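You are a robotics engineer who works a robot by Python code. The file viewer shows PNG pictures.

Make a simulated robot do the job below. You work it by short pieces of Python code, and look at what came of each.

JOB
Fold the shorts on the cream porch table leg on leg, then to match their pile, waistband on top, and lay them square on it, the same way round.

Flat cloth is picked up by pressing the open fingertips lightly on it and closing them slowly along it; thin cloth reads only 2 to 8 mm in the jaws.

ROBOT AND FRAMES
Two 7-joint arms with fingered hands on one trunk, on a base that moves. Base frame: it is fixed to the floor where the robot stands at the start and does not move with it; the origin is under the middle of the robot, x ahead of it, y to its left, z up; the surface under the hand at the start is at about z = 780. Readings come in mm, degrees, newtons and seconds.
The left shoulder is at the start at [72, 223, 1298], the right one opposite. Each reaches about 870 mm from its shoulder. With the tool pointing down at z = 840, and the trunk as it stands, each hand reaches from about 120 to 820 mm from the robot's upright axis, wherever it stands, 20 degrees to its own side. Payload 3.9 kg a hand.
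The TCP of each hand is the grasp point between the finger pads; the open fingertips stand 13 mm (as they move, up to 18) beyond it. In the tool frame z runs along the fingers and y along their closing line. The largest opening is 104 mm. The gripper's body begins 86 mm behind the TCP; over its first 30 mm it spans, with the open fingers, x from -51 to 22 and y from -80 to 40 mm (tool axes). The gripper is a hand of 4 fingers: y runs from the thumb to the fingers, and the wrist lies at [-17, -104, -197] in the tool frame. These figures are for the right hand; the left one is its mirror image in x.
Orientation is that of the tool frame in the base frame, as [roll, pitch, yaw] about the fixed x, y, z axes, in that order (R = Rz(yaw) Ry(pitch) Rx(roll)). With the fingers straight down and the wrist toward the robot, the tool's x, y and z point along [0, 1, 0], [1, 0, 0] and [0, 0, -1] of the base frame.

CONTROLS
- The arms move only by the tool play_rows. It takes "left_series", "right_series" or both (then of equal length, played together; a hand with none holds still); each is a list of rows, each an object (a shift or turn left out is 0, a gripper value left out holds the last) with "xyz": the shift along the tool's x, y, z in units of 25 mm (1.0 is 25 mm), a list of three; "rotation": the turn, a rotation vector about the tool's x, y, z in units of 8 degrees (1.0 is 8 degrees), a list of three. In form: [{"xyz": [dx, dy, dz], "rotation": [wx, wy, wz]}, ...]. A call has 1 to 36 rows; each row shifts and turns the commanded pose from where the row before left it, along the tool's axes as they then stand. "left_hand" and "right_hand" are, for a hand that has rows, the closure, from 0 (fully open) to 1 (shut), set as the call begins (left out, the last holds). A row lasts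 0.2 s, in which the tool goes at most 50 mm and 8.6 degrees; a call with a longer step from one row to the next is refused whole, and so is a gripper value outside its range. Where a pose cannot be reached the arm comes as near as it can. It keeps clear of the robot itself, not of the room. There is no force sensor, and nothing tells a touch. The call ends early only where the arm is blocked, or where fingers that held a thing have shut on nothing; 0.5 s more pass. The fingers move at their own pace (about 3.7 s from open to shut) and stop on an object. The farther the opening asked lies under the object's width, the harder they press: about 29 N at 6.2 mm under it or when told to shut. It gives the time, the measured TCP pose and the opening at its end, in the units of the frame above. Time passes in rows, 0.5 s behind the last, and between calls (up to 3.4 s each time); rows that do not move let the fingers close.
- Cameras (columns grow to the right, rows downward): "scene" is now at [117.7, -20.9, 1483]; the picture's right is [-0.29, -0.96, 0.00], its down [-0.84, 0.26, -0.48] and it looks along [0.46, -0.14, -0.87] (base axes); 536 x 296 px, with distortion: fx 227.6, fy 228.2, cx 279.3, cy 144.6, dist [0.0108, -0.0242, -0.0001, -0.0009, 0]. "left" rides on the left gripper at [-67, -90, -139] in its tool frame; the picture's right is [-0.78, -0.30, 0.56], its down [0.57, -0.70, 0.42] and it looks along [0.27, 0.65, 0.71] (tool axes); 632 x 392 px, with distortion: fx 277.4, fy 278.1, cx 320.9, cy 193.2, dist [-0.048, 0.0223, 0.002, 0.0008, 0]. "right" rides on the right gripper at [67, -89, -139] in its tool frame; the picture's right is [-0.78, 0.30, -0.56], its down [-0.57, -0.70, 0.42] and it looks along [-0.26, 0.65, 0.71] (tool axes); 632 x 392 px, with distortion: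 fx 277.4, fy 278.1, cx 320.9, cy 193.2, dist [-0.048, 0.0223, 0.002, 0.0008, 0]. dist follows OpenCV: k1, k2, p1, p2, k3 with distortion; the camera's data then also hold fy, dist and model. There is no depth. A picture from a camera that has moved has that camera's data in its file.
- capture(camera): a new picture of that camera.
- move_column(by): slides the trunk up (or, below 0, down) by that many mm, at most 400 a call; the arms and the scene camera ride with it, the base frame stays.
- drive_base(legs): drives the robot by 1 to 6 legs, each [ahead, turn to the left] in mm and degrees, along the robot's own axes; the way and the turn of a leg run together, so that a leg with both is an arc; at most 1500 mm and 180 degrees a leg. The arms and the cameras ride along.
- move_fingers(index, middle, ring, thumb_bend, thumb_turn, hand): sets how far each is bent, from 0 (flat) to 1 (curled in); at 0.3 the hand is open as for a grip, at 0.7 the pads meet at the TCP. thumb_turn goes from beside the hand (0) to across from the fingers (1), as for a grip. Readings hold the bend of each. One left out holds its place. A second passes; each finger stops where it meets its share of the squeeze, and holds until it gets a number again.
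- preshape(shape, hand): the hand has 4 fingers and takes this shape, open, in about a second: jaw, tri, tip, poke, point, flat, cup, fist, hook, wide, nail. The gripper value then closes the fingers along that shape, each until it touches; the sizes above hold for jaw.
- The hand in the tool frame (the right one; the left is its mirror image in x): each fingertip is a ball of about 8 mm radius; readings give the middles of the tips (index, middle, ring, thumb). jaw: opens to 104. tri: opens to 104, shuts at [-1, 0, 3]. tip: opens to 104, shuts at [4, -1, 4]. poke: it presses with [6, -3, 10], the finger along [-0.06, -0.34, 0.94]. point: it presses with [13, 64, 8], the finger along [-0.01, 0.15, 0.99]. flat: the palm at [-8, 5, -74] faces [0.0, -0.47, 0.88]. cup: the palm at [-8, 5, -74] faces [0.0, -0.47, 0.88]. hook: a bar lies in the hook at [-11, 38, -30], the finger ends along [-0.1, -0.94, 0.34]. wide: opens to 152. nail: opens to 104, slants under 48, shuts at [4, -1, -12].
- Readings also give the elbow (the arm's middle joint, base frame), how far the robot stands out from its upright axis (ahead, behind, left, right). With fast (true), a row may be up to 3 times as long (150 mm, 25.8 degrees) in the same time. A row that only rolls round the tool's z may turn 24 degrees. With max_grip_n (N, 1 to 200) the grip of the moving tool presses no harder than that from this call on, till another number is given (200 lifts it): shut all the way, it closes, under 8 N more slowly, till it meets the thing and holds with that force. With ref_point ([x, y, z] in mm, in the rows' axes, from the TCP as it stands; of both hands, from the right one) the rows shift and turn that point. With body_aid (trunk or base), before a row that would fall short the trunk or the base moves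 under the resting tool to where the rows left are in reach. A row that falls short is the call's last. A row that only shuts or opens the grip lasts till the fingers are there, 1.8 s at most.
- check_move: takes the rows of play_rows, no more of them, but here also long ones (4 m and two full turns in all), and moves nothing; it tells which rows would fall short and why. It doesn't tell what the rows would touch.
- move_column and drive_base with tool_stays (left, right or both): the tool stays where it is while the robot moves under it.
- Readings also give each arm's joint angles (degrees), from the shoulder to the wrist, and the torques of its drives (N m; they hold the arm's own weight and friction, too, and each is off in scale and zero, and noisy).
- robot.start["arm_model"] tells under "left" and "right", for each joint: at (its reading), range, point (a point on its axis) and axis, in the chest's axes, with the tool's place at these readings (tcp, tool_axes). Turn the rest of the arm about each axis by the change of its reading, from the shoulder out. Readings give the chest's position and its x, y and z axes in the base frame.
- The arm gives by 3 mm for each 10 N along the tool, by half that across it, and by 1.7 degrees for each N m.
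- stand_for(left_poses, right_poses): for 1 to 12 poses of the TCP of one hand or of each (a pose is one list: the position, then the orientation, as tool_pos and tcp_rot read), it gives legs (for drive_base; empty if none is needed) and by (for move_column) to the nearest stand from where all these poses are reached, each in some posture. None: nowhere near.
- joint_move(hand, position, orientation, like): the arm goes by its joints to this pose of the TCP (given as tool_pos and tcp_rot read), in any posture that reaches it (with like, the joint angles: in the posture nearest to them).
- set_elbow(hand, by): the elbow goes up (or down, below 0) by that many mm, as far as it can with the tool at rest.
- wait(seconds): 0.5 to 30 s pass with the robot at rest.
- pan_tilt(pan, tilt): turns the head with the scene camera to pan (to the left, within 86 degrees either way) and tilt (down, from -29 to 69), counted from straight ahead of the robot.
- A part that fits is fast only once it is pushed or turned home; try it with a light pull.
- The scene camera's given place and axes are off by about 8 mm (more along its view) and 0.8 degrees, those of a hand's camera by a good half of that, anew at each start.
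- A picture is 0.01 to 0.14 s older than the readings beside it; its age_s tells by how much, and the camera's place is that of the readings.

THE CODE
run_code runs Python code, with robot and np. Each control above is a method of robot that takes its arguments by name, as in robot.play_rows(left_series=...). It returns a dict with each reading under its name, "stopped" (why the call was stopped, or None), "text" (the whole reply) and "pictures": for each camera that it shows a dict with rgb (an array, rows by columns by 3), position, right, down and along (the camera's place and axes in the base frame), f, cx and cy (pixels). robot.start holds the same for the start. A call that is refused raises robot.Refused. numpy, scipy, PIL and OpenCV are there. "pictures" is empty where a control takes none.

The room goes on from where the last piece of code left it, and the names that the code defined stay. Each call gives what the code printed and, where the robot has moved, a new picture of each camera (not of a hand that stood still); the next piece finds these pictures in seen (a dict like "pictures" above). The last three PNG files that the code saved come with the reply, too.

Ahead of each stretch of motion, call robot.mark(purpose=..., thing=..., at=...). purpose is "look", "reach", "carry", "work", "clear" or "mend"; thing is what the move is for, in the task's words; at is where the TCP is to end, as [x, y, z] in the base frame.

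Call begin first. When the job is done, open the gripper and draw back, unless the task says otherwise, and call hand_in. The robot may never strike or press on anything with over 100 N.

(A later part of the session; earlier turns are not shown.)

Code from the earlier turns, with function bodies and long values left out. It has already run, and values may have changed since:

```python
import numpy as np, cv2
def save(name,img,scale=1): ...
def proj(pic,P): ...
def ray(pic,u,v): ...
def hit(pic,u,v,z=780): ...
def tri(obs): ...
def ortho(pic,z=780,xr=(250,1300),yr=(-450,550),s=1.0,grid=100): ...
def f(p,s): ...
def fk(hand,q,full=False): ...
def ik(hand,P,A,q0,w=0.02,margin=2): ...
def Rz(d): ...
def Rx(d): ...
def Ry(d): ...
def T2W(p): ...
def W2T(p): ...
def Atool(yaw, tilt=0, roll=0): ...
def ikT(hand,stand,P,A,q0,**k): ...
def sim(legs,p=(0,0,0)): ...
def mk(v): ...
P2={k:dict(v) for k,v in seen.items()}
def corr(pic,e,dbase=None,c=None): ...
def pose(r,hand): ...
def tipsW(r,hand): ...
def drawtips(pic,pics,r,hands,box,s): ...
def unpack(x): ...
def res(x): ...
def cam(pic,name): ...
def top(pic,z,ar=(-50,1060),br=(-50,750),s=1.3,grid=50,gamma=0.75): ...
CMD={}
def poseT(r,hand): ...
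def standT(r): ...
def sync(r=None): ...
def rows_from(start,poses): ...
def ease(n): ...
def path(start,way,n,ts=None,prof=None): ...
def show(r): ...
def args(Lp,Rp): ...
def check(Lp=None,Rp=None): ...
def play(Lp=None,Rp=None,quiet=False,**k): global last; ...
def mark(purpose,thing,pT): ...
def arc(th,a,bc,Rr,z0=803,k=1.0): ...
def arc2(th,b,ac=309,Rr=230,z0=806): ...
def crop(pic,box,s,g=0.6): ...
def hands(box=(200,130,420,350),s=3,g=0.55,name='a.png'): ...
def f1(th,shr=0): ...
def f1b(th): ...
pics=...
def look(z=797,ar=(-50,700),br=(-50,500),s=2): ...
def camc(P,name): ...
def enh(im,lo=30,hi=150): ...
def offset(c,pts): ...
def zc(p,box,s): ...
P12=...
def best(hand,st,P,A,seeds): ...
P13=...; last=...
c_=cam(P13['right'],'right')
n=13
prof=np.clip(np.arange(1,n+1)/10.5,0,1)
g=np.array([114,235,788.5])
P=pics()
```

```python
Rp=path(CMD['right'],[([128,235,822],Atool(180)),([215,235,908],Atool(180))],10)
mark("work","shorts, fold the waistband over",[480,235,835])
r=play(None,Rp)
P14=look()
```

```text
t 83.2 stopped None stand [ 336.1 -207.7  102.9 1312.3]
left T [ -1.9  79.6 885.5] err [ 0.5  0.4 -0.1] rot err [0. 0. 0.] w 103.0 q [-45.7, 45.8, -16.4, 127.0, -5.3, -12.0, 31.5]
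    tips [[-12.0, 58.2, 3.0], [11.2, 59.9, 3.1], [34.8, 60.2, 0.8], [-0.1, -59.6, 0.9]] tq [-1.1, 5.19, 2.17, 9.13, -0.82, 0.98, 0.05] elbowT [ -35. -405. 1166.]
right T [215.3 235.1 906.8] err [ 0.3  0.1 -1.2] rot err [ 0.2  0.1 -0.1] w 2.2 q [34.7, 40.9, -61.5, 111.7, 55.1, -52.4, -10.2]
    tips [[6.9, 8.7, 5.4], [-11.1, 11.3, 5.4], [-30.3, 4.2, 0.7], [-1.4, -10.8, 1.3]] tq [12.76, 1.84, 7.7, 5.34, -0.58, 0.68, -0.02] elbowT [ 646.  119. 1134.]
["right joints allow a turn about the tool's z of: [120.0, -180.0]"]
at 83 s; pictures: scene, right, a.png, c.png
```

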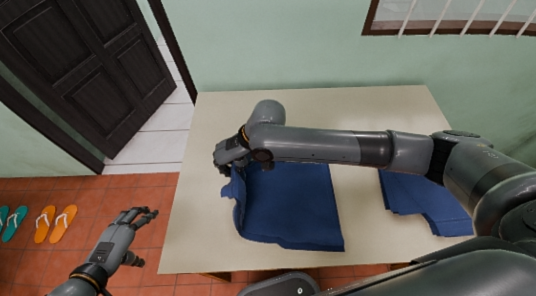

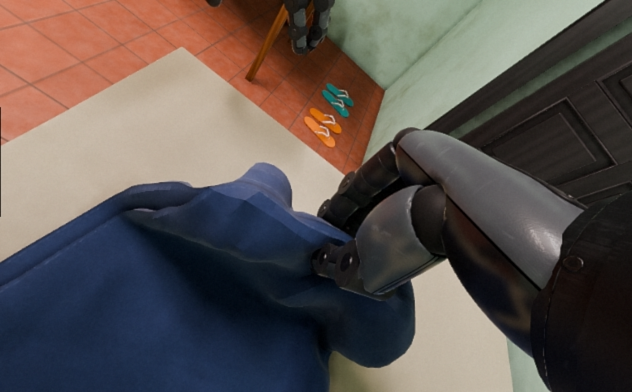

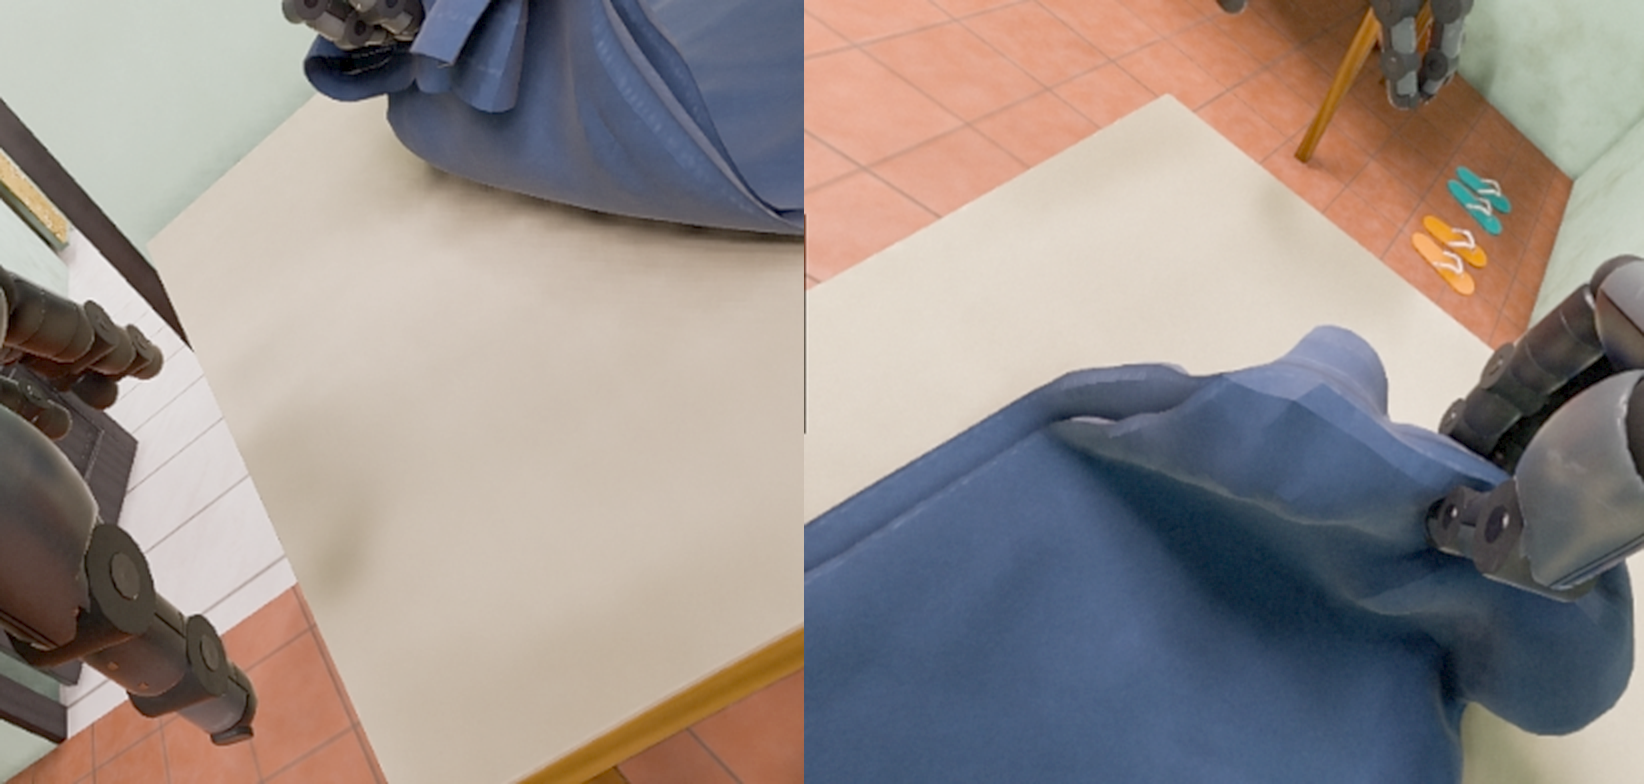

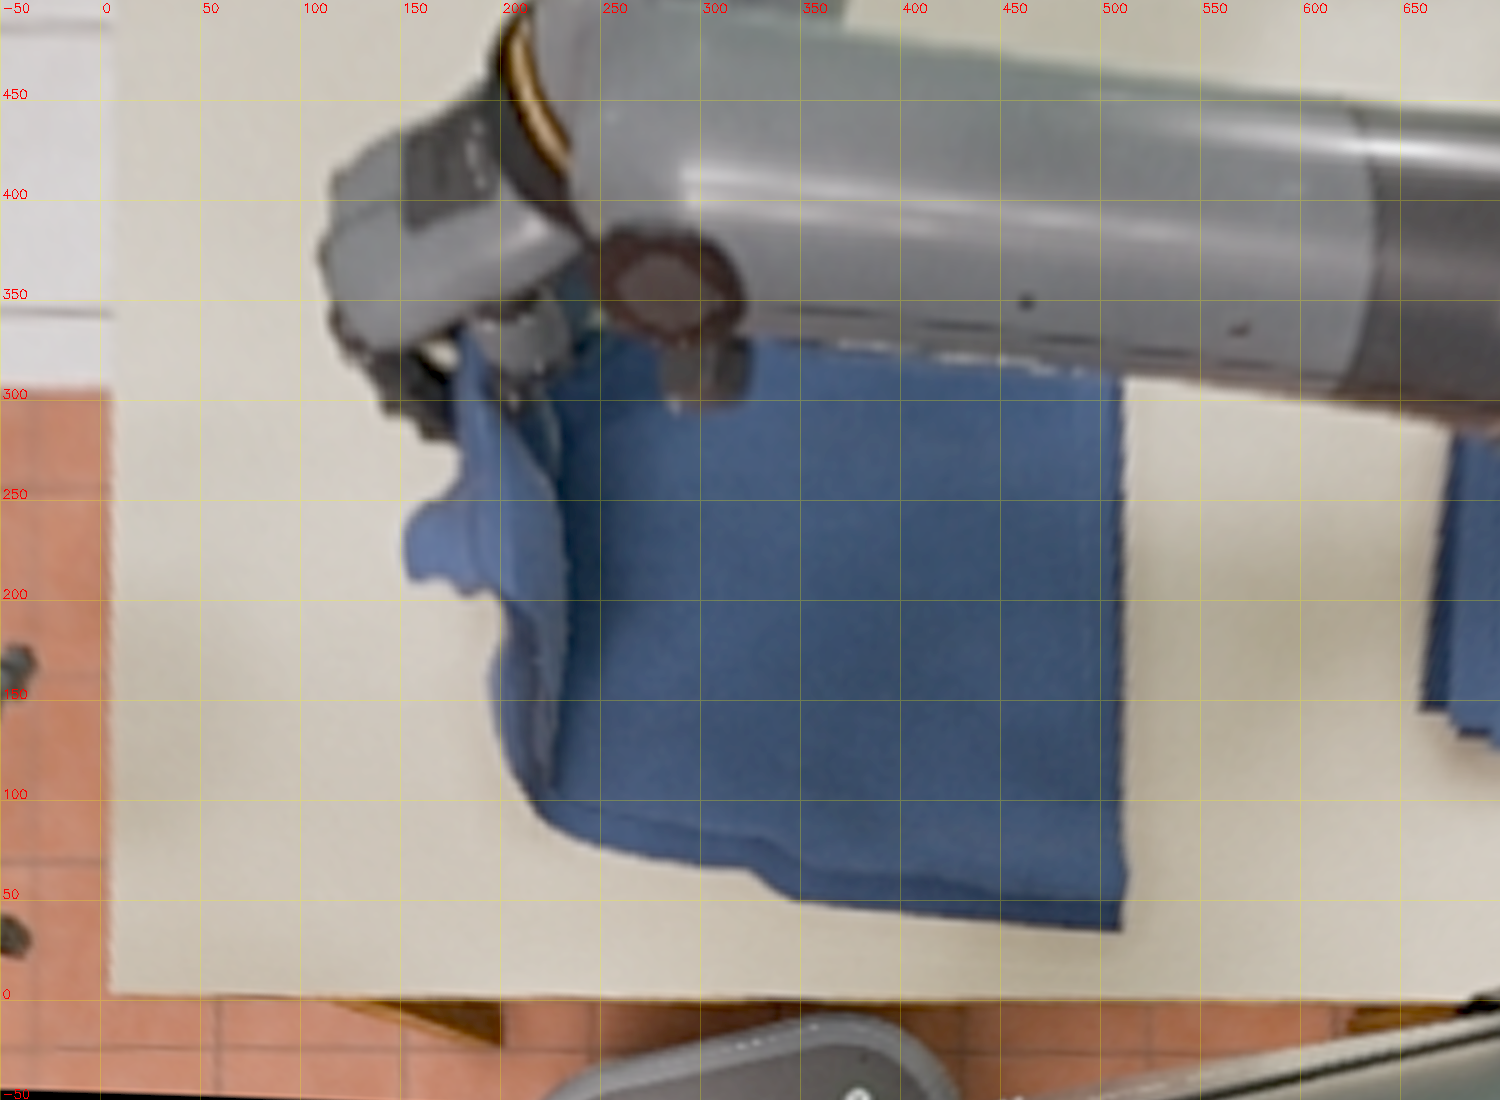

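```python
Rp=path(CMD['right'],[([268,236,955],Atool(180,6)),([312,237,970],Atool(180,14)),([365,238,938],Atool(180,24)),([450,240,868],Atool(180,35))],18)
c=check(None,Rp)
if 'every row is in reach' in c['text']:
    mark("work","shorts, fold the waistband over",[485,240,845])
    r=play(None,Rp)
    P15=look()
```

```text
every row is in reach
right fingertips at the last pose, as now bent (base frame): [[886.0, -149.0, 866.0], [881.0, -132.0, 868.0], [886.0, -112.0, 867.0], [902.0, -138.0, 858.0]]
t 87.4 stopped None stand [ 336.2 -207.6  102.9 1312.8]
left T [ -1.9  79.6 885.4] err [ 0.5  0.4 -0.2] rot err [0. 0. 0.] w 103.0 q [-45.7, 45.8, -16.4, 126.9, -5.3, -11.9, 31.4]
    tips [[-12.0, 58.2, 3.0], [11.2, 59.9, 3.1], [34.8, 60.2, 0.8], [-0.1, -59.6, 0.9]] tq [-0.94, 5.76, 2.18, 9.06, -0.77, 1.01, 0.05] elbowT [ -35. -405. 1166.]
right T [450.2 239.1 866.1] err [ 0.2 -0.9 -1.9] rot err [ 0.  -0.  -0.2] w 0.7 q [-3.4, 56.9, -21.4, 96.0, 132.0, -57.4, -99.6]
    tips [[7.3, 9.3, 5.4], [-11.0, 11.6, 5.1], [-30.1, 2.7, 1.5], [-1.8, -10.2, 1.9]] tq [7.07, 8.88, 7.22, 4.79, 0.8, -0.26, 0.12] elbowT [ 766.  -25. 1145.]
["right joints allow a turn about the tool's z of: [90.0, -130.0]"]
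at 87 s; pictures: scene, right, a.png, c.png
```

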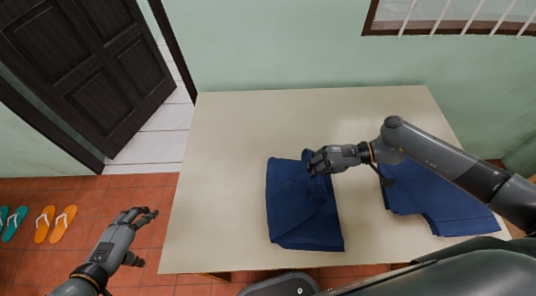

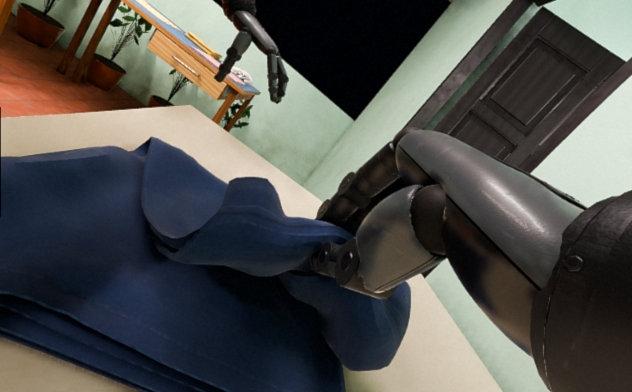

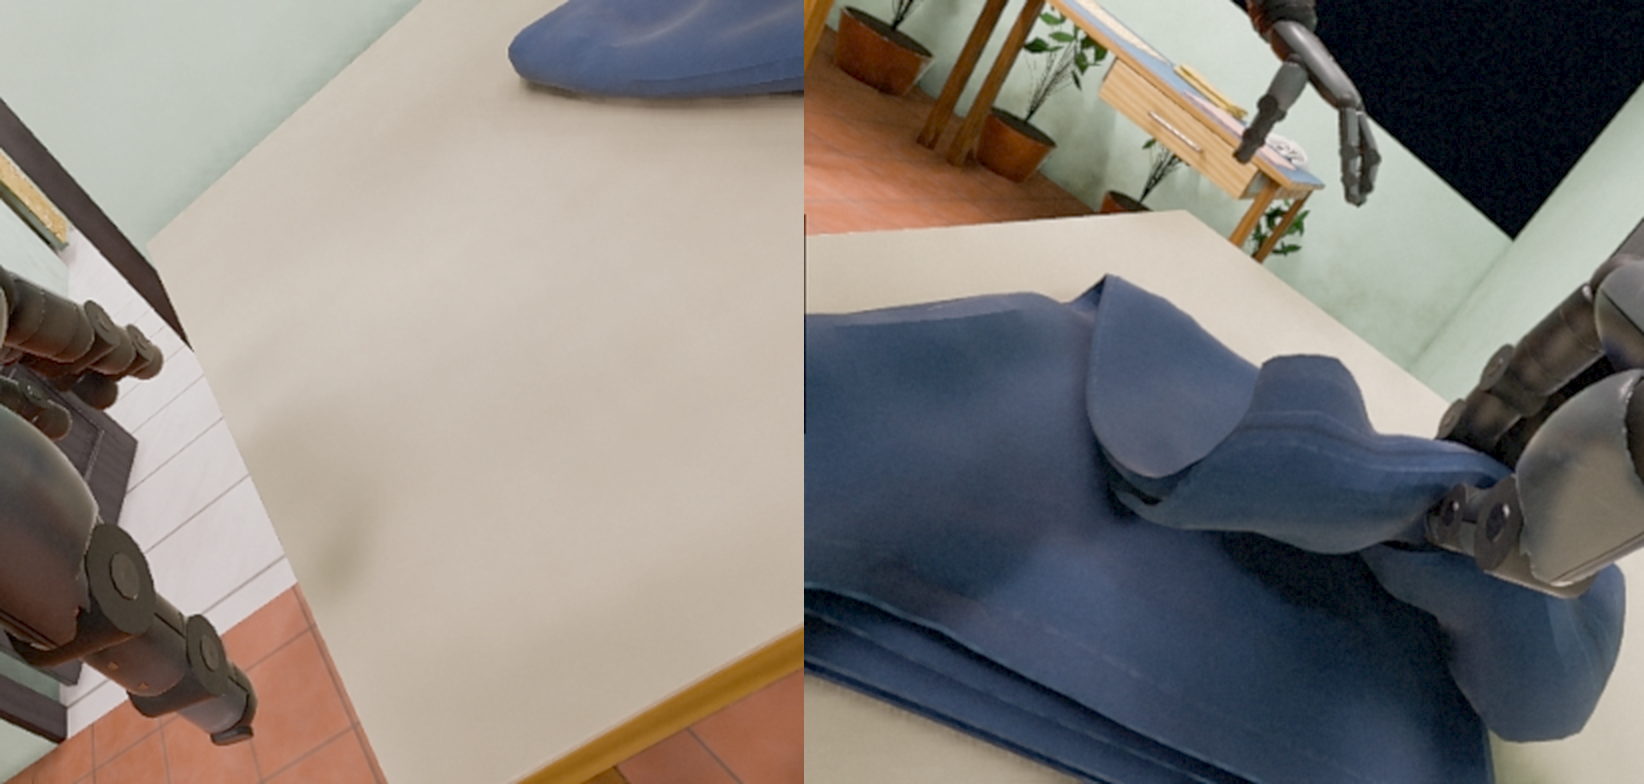

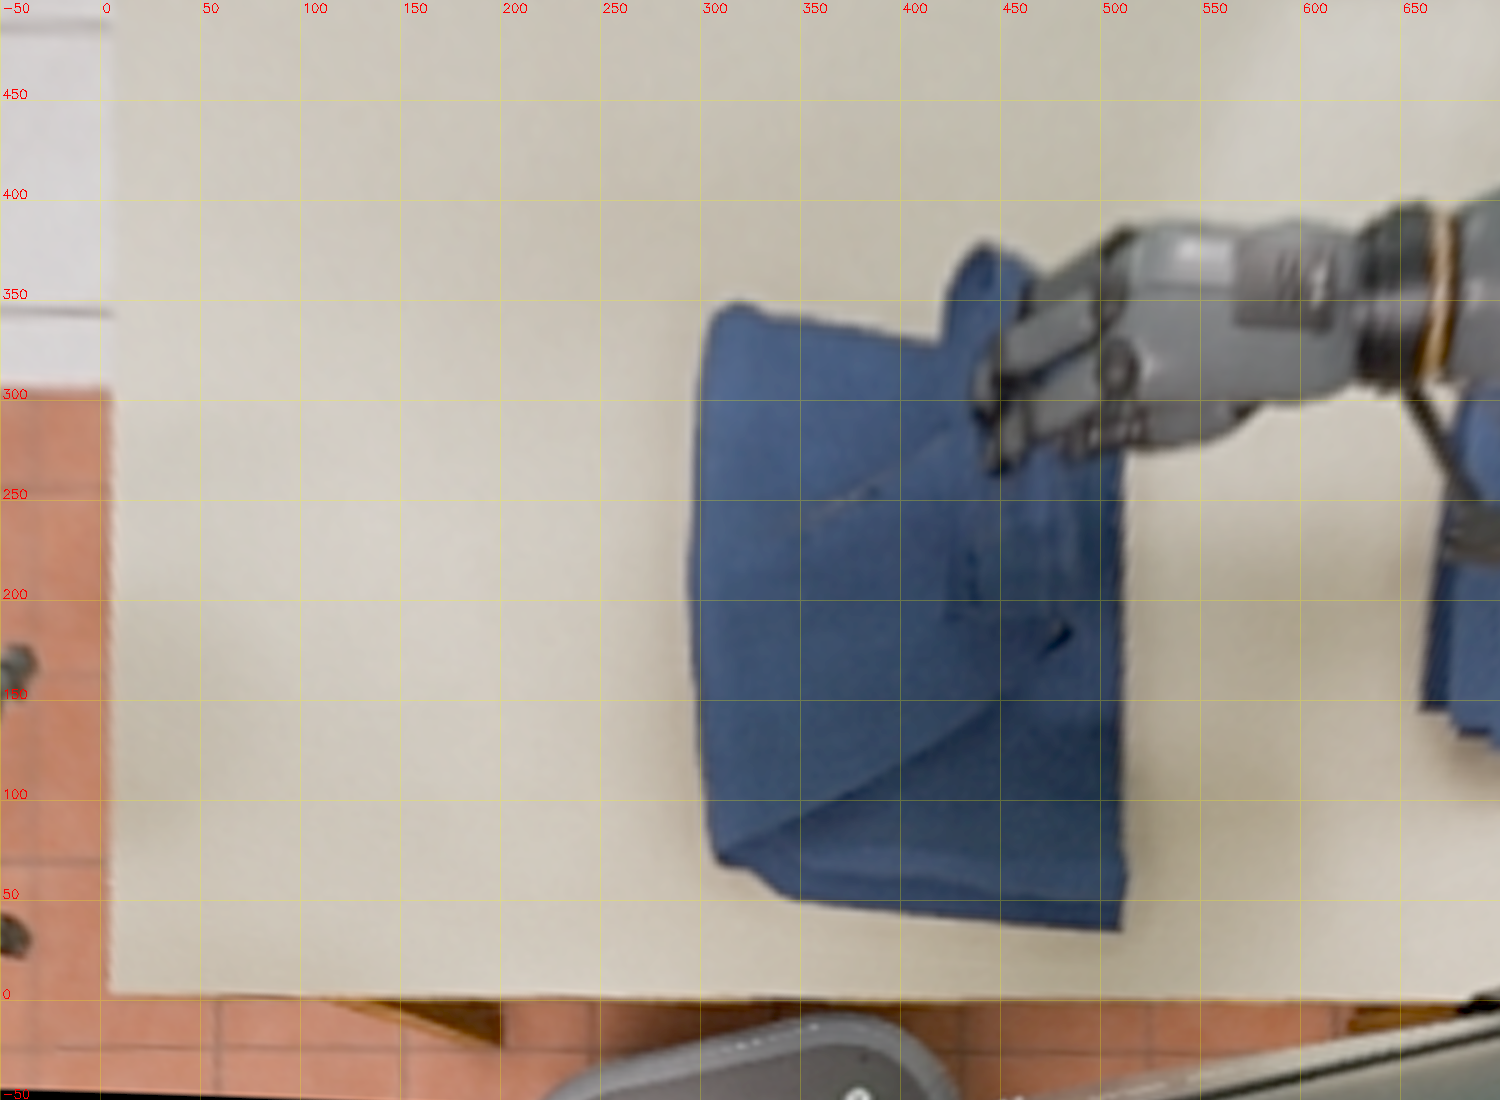

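```python
Rp=path(CMD['right'],[([489,243,845],Atool(180,35))],6)
Rp2=[Rp[-1]]*3+path(Rp[-1],[([494,243,858],Atool(180,20)),([480,243,880],Atool(180,-5))],9)
c=check(None,Rp+Rp2)
if 'every row is in reach' in c['text']:
    mark("work","shorts, fold the waistband over",Rp[-1][0])
    r=play(None,Rp,quiet=True)
    Pa=pics(); save('b.png',top(cam(Pa['scene'],'scene'),805,(250,700),(0,450),2.4,gamma=0.6))
    mark("clear","shorts",Rp2[-1][0])
    r=play(None,Rp2,right_hand=0.0)
    P16=look(805,(250,700),(0,450),2.4)
```

```text
every row is in reach
right fingertips at the last pose, as now bent (base frame): [[916.0, -141.0, 872.0], [910.0, -124.0, 872.0], [916.0, -104.0, 876.0], [933.0, -130.0, 876.0]]
t 92.7 stopped None stand [ 336.5 -207.8  102.9 1313.4]
left T [ -1.7  79.4 885.5] err [ 0.7  0.3 -0.1] rot err [0. 0. 0.] w 103.0 q [-45.6, 45.7, -16.5, 126.7, -5.3, -11.9, 31.4]
    tips [[-12.0, 58.2, 3.0], [11.2, 59.9, 3.1], [34.8, 60.2, 0.8], [-0.1, -59.6, 0.9]] tq [-0.98, 6.34, 2.23, 9.05, -0.78, 1.01, 0.05] elbowT [ -35. -405. 1166.]
right T [480.6 241.5 877.6] err [ 0.6 -1.5 -2.4] rot err [-0.  -0.1 -0.2] w 95.0 q [11.4, 75.7, -43.8, 121.0, 82.4, -45.0, -42.9]
    tips [[12.8, 57.7, 3.1], [-11.1, 59.3, 3.6], [-35.4, 59.5, 0.1], [0.4, -60.5, 0.8]] tq [8.43, 8.05, 7.34, 3.66, -0.38, 0.38, 0.08] elbowT [ 791.   28. 1230.]
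["right joints allow a turn about the tool's z of: [180.0, -210.0]"]
at 93 s; pictures: scene, right, b.png, a.png, c.png
```

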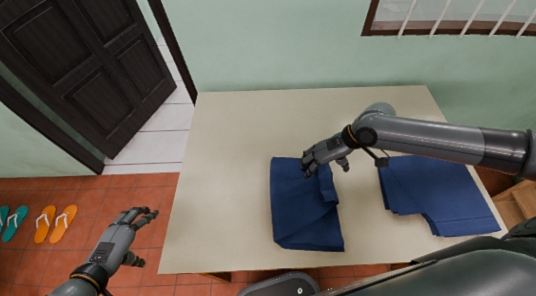

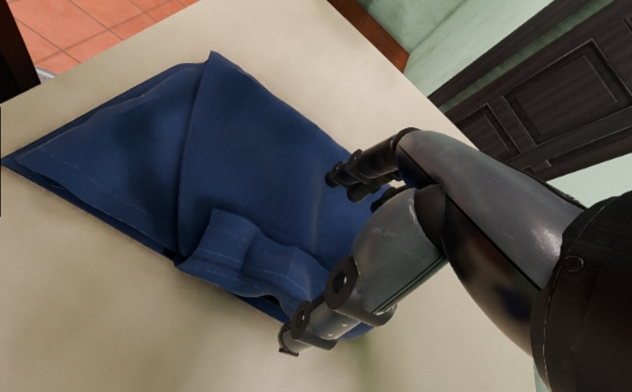

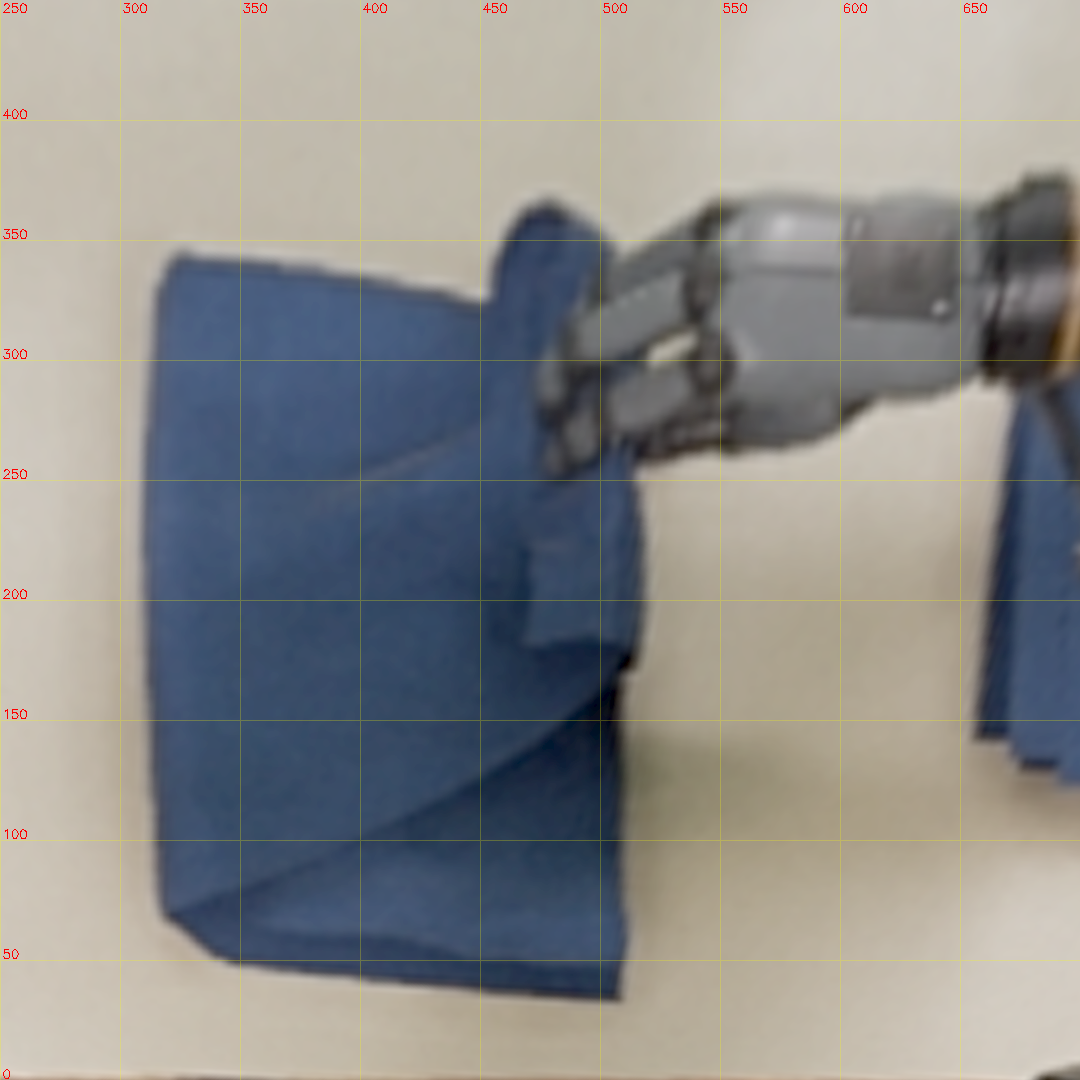

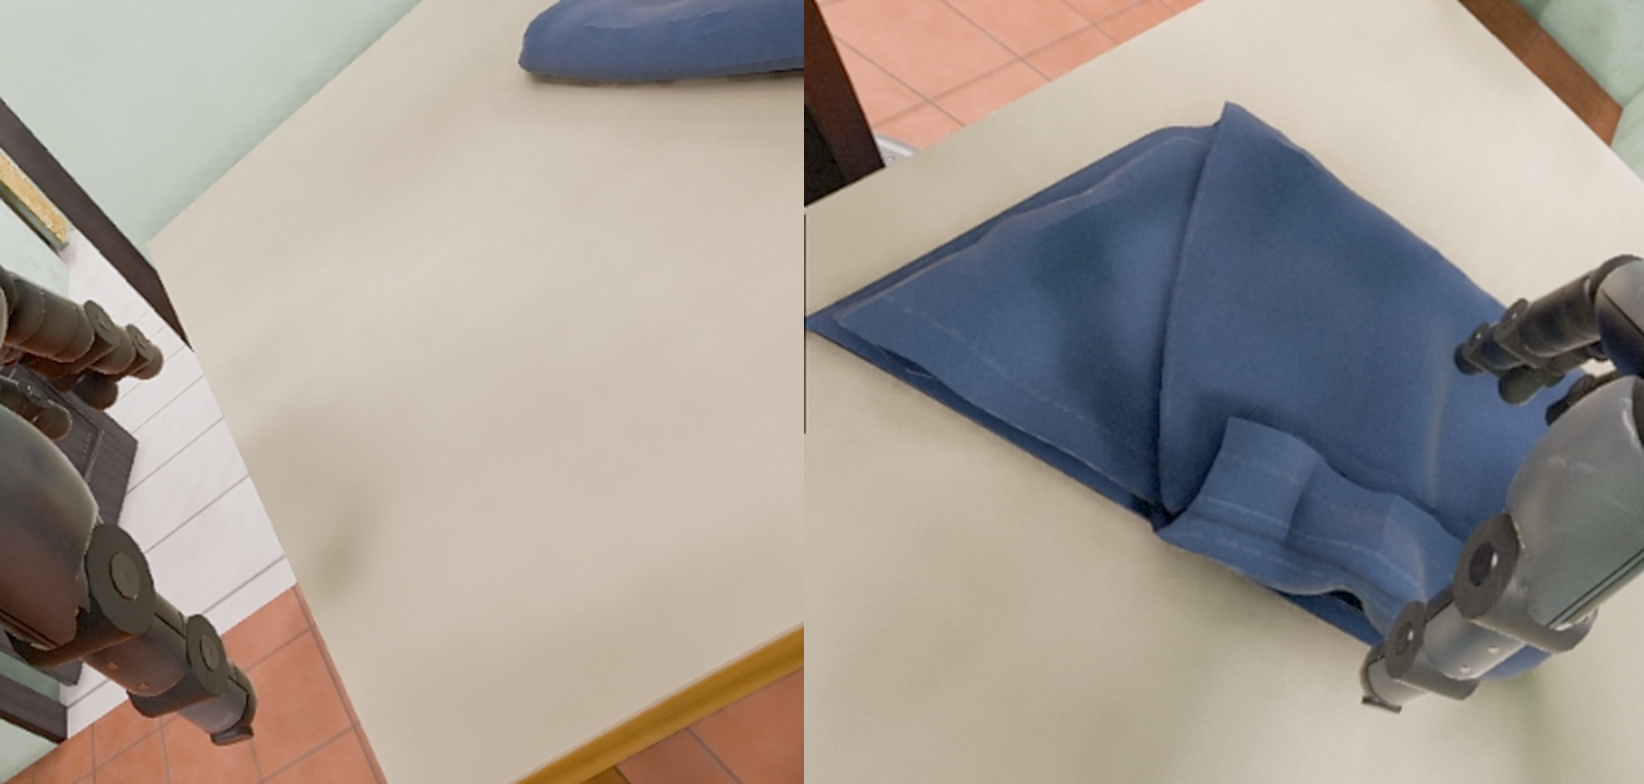

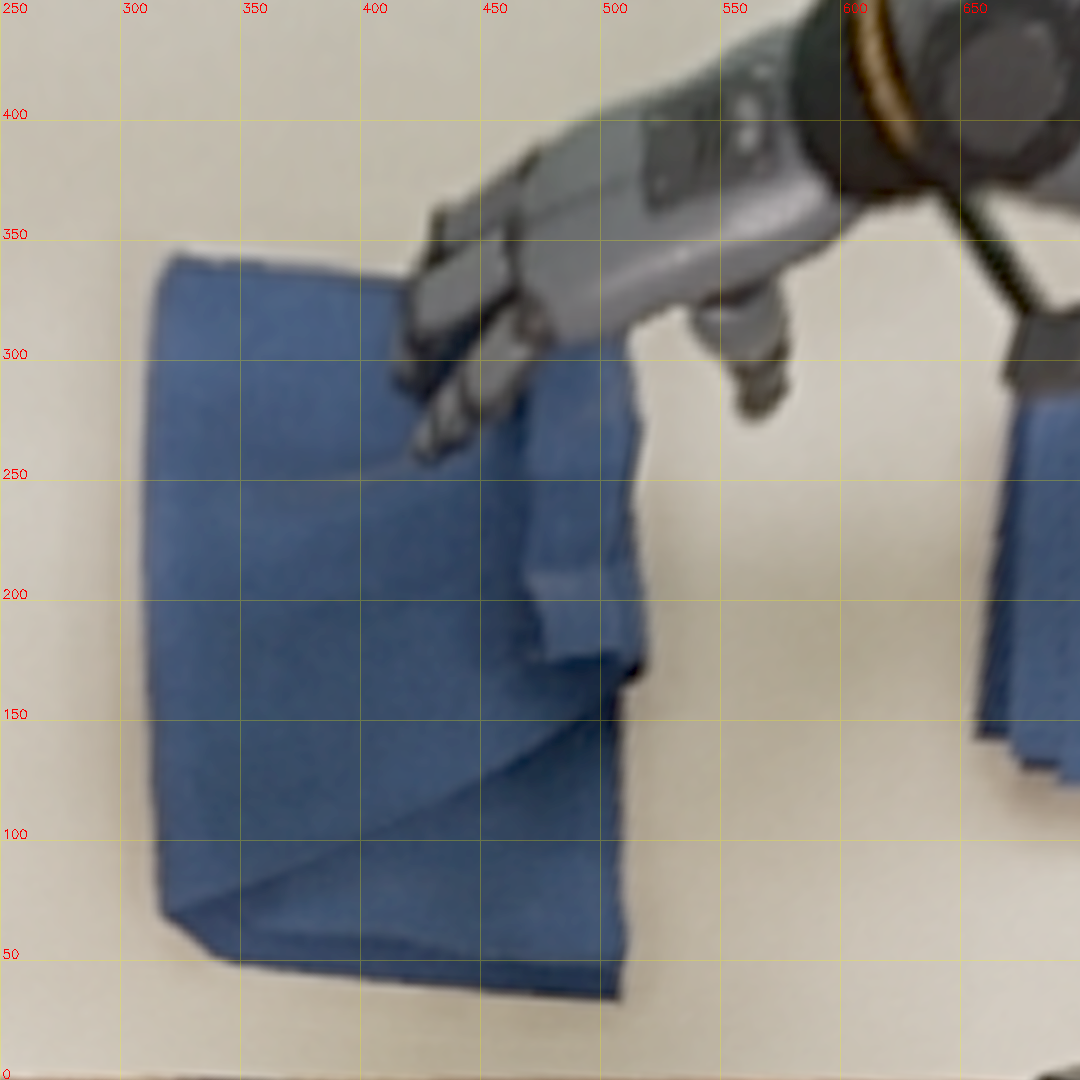

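```python
Ast=Atool(180,-11)
def ft(a,b,z,A=Ast):  # TCP for fingertip place a, and height as for an upright hand
    off=A@np.array([0,59.5,4]); return (np.array([a-off[0],b,z-4-off[2]]),A)
Rp=path(CMD['right'],[ft(428,238,835),ft(445,238,809),ft(480,238,808),ft(520,238,807)],14)
c=check(None,Rp+path(Rp[-1],[ft(600,238,799)],5))
if 'every row is in reach' in c['text']:
    mark("work","shorts, stroke the waistband flat",ft(600,238,799)[0])
    r=play(None,Rp)
    P17=look(805,(250,700),(0,450),2.4)
```

```text
every row is in reach
right fingertips at the last pose, as now bent (base frame): [[1046.0, -131.0, 793.0], [1041.0, -109.0, 792.0], [1036.0, -85.0, 796.0], [1158.0, -102.0, 818.0]]
t 97.8 stopped None stand [ 336.1 -207.8  102.9 1313.3]
left T [ -2.   79.5 885.4] err [ 0.4  0.3 -0.2] rot err [0. 0. 0.] w 103.0 q [-45.6, 45.7, -16.5, 126.8, -5.3, -11.9, 31.4]
    tips [[-12.0, 58.2, 3.0], [11.2, 59.9, 3.1], [34.8, 60.2, 0.8], [-0.1, -59.6, 0.9]] tq [-1.05, 5.57, 2.23, 9.11, -0.81, 0.99, 0.07] elbowT [ -35. -405. 1166.]
right T [577.6 236.9 815.8] err [-0.1 -1.1 -2.5] rot err [ 0.2  0.4 -0.1] w 93.6 q [7.6, 78.4, -47.0, 111.1, 87.1, -41.2, -56.9]
    tips [[11.9, 59.5, 3.2], [-11.2, 58.2, 4.3], [-35.2, 60.3, 0.7], [0.4, -60.5, 0.8]] tq [6.6, 10.05, 6.56, 2.07, -0.4, 0.03, 0.04] elbowT [ 799.   15. 1238.]
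["right joints allow a turn about the tool's z of: [190.0, -200.0]"]
at 98 s; pictures: scene, right, a.png, c.png
```

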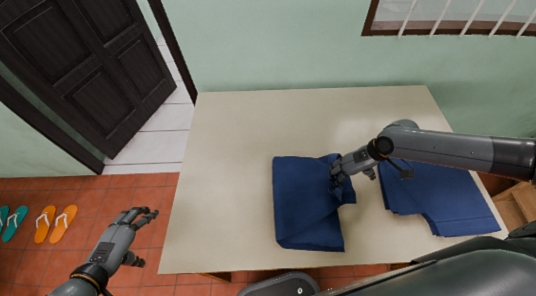

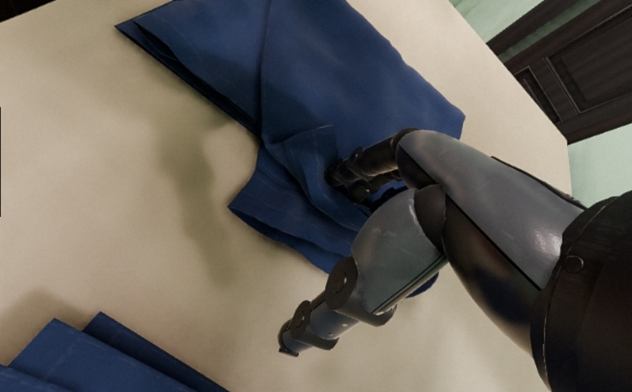

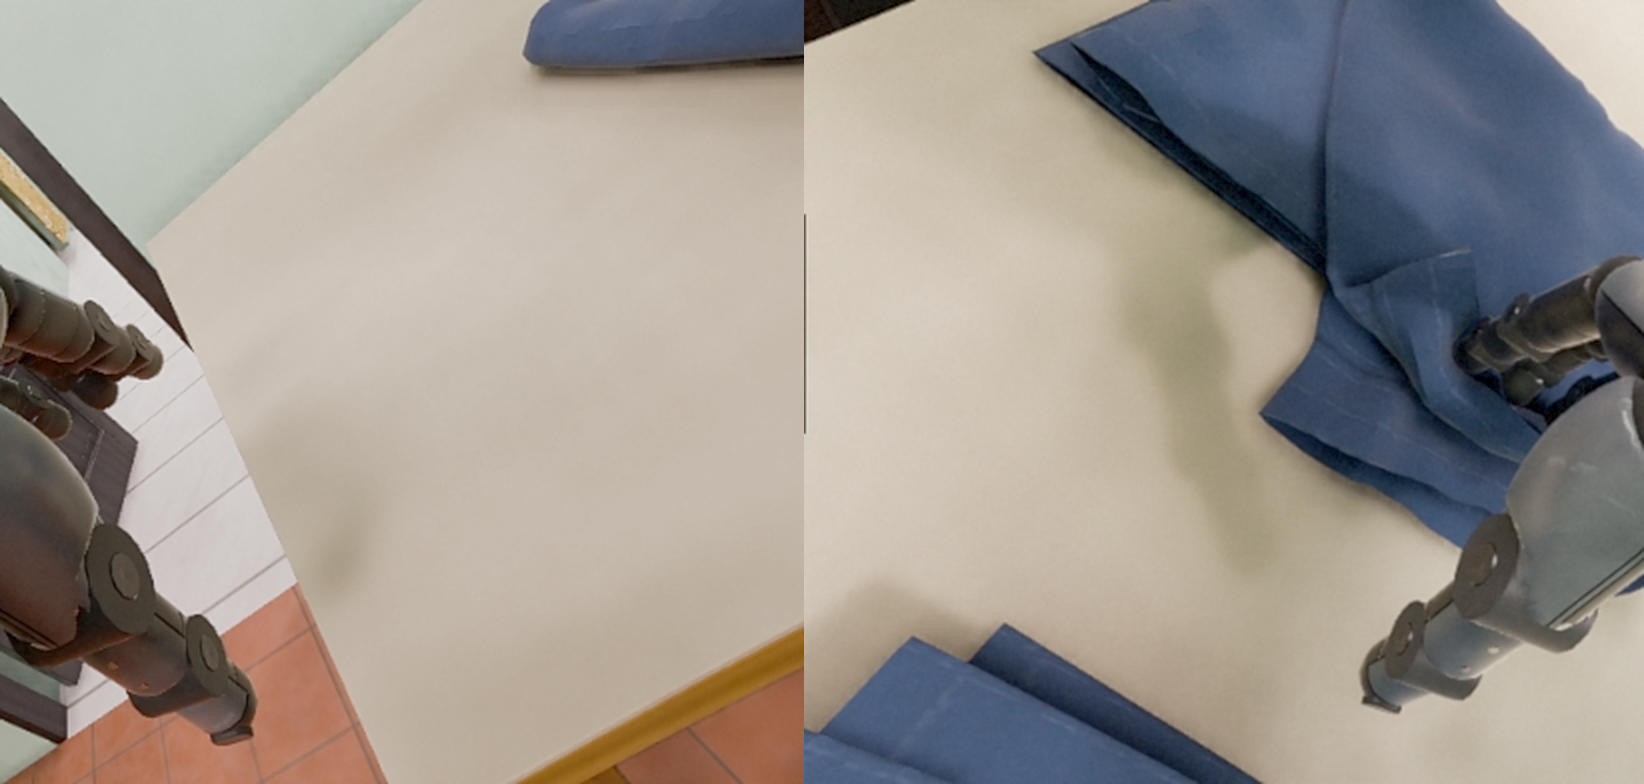

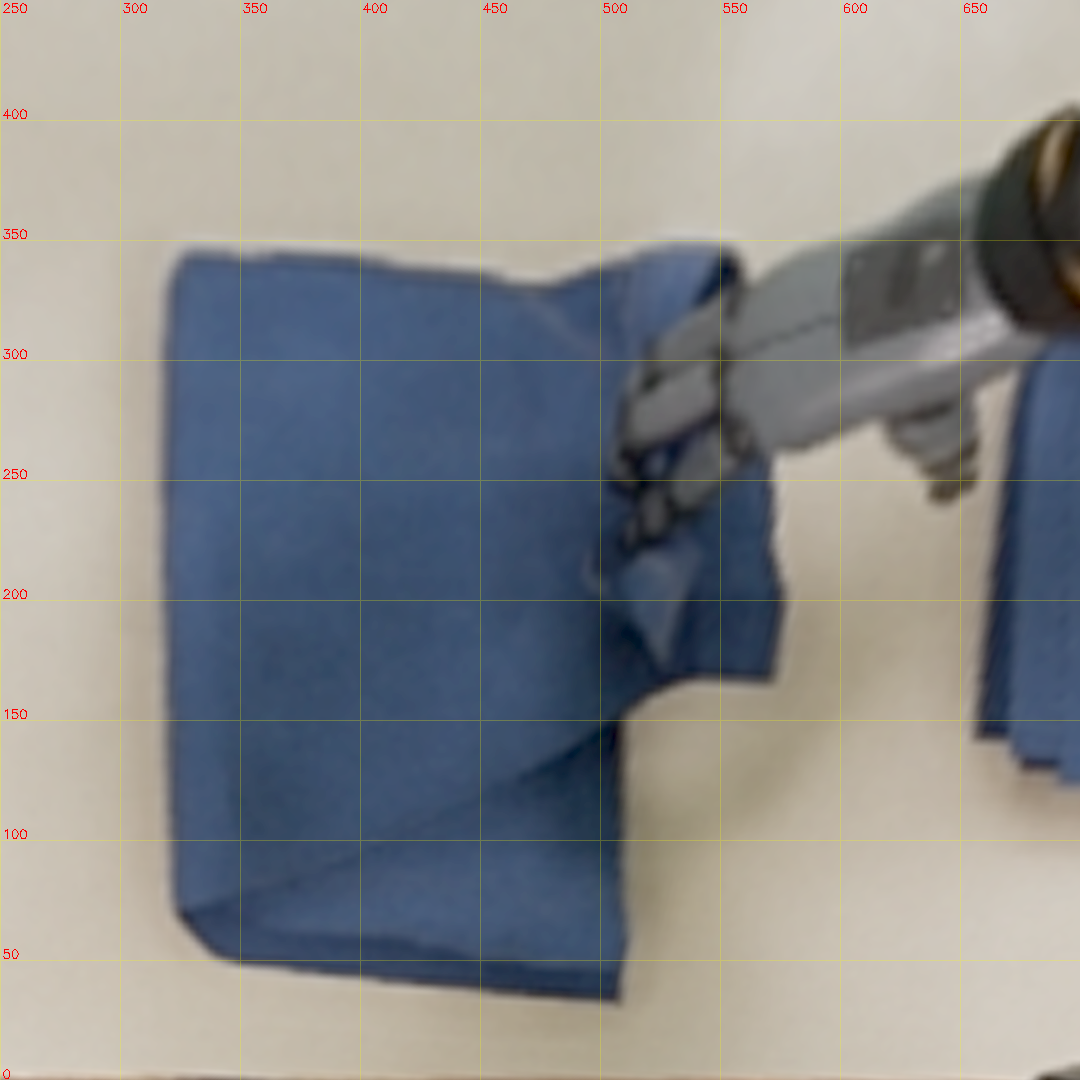

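```python
Rp=path(CMD['right'],[ft(550,230,806),ft(592,226,803),ft(600,226,850)],11,ts=[0,.28,.66,1])
c=check(None,Rp)
if 'every row is in reach' in c['text']:
    mark("work","shorts, stroke the waistband flat",Rp[-1][0])
    r=play(None,Rp)
    P18=look(805,(250,700),(0,450),2.4)
```

```text
every row is in reach
right fingertips at the last pose, as now bent (base frame): [[1048.0, -143.0, 845.0], [1042.0, -121.0, 844.0], [1038.0, -97.0, 847.0], [1160.0, -113.0, 869.0]]
t 103.3 stopped None stand [ 336.4 -207.7  102.9 1313.3]
left T [ -1.9  79.6 885.5] err [ 0.5  0.4 -0.1] rot err [0. 0. 0.] w 103.0 q [-45.6, 45.7, -16.5, 126.8, -5.3, -11.9, 31.4]
    tips [[-12.0, 58.2, 3.0], [11.2, 59.9, 3.1], [34.8, 60.2, 0.8], [-0.1, -59.6, 0.9]] tq [-1.12, 5.66, 2.17, 9.11, -0.77, 1.01, 0.05] elbowT [ -35. -405. 1166.]
right T [657.7 225.2 859.2] err [ 0.1 -0.8 -2.1] rot err [0.2 0.2 0. ] w 96.1 q [-1.3, 92.5, -37.7, 112.2, 107.5, -40.7, -73.5]
    tips [[11.9, 59.5, 3.2], [-11.3, 60.1, 4.6], [-35.5, 60.0, -0.4], [0.4, -60.5, 0.8]] tq [6.07, 11.26, 7.03, 0.7, -0.08, -0.01, -0.01] elbowT [ 815.   -5. 1307.]
["right joints allow a turn about the tool's z of: [20.0, -160.0]"]
at 103 s; pictures: scene, right, a.png, c.png
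```

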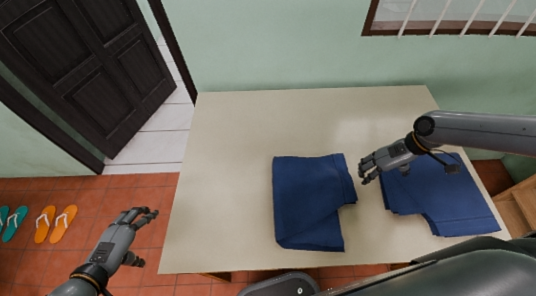

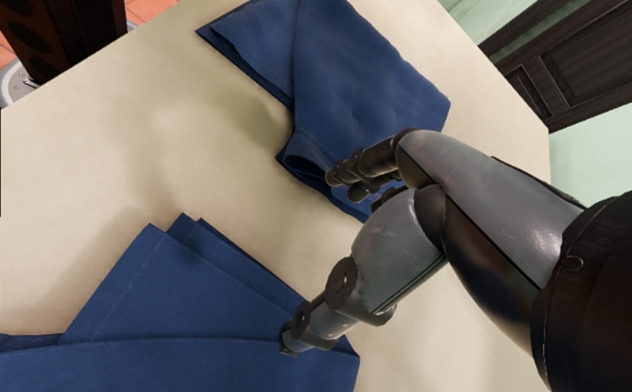

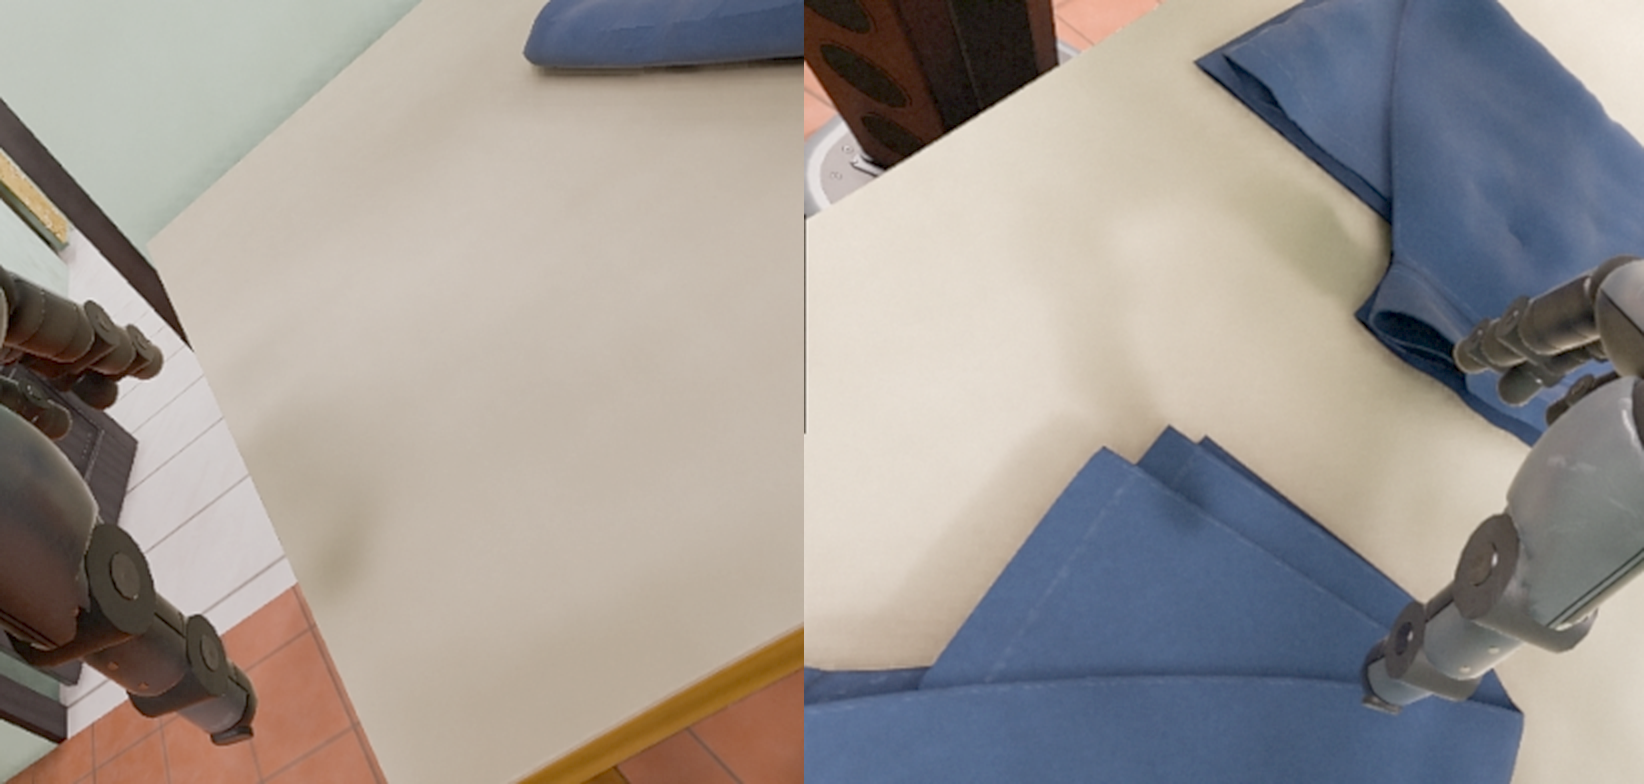

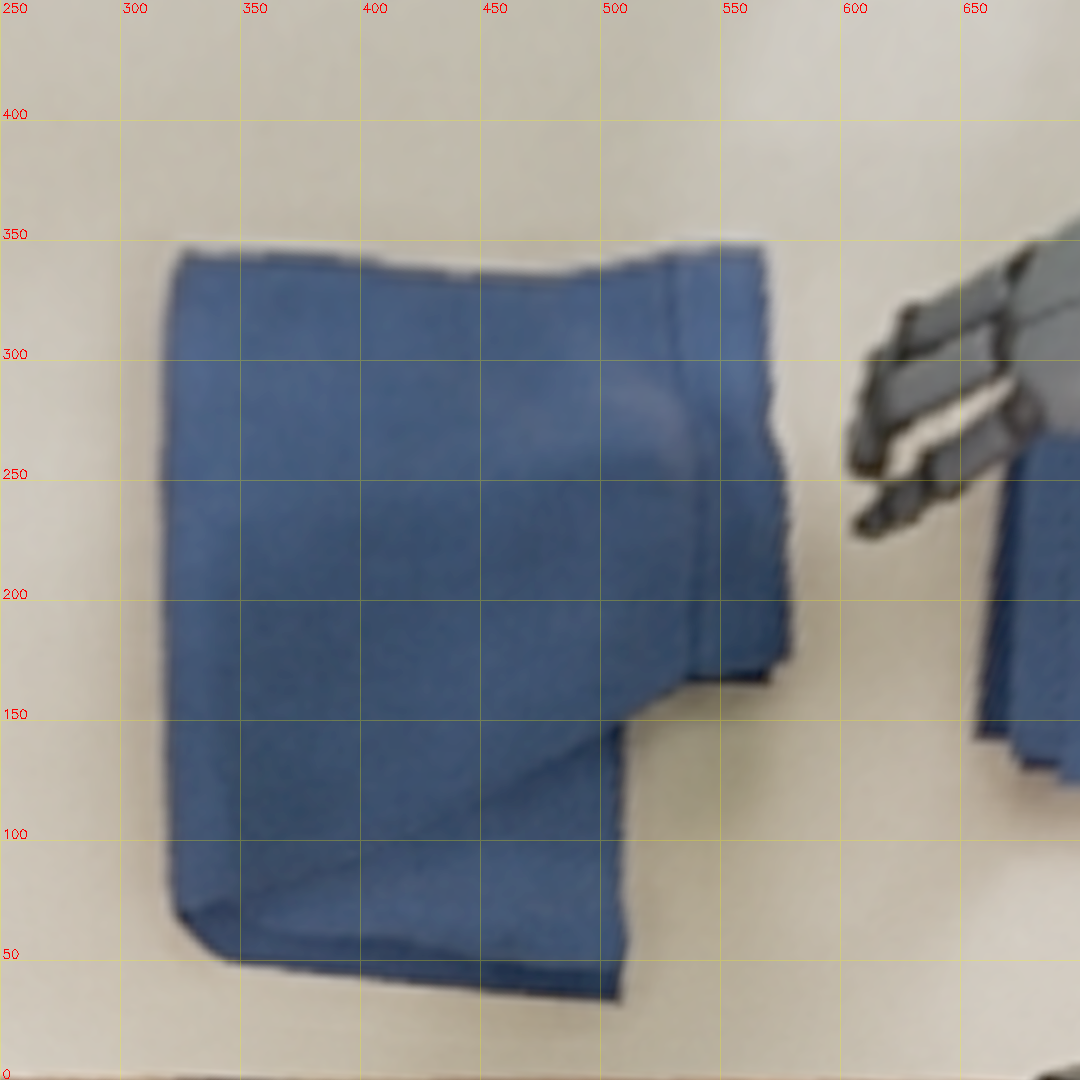

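```python
P=pics()
show(last)
print({k:np.round(cam(P[k],k)['position']) for k in P})
A_=top(cam(P['scene'],'scene'),803,(280,620),(10,370),2.2,gamma=0.6)
B_=top(cam(P12['scene'],'scene'),812,(640,1000),(20,360),2.2,gamma=0.6)
save('a.png',A_); save('b.png',B_)
save('c.png',top(cam(P2['scene'],'scene'),812,(640,1000),(20,360),2.2,gamma=0.6))
```

```text
t 103.3 stopped None stand [ 336.4 -207.7  102.9 1313.3]
left T [ -1.9  79.6 885.5] err [ 0.5  0.4 -0.1] rot err [0. 0. 0.] w 103.0 q [-45.6, 45.7, -16.5, 126.8, -5.3, -11.9, 31.4]
    tips [[-12.0, 58.2, 3.0], [11.2, 59.9, 3.1], [34.8, 60.2, 0.8], [-0.1, -59.6, 0.9]] tq [-1.12, 5.66, 2.17, 9.11, -0.77, 1.01, 0.05] elbowT [ -35. -405. 1166.]
right T [657.7 225.2 859.2] err [ 0.1 -0.8 -2.1] rot err [0.2 0.2 0. ] w 96.1 q [-1.3, 92.5, -37.7, 112.2, 107.5, -40.7, -73.5]
    tips [[11.9, 59.5, 3.2], [-11.3, 60.1, 4.6], [-35.5, 60.0, -0.4], [0.4, -60.5, 0.8]] tq [6.07, 11.26, 7.03, 0.7, -0.08, -0.01, -0.01] elbowT [ 815.   -5. 1307.]
["right joints allow a turn about the tool's z of: [20.0, -160.0]"]
{'scene': array([ 331.,  -69., 1484.]), 'left': array([ 60., -59., 984.]), 'right': array([ 724.,  153., 1019.])}
at 105 s; pictures: a.png, b.png, c.png
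```

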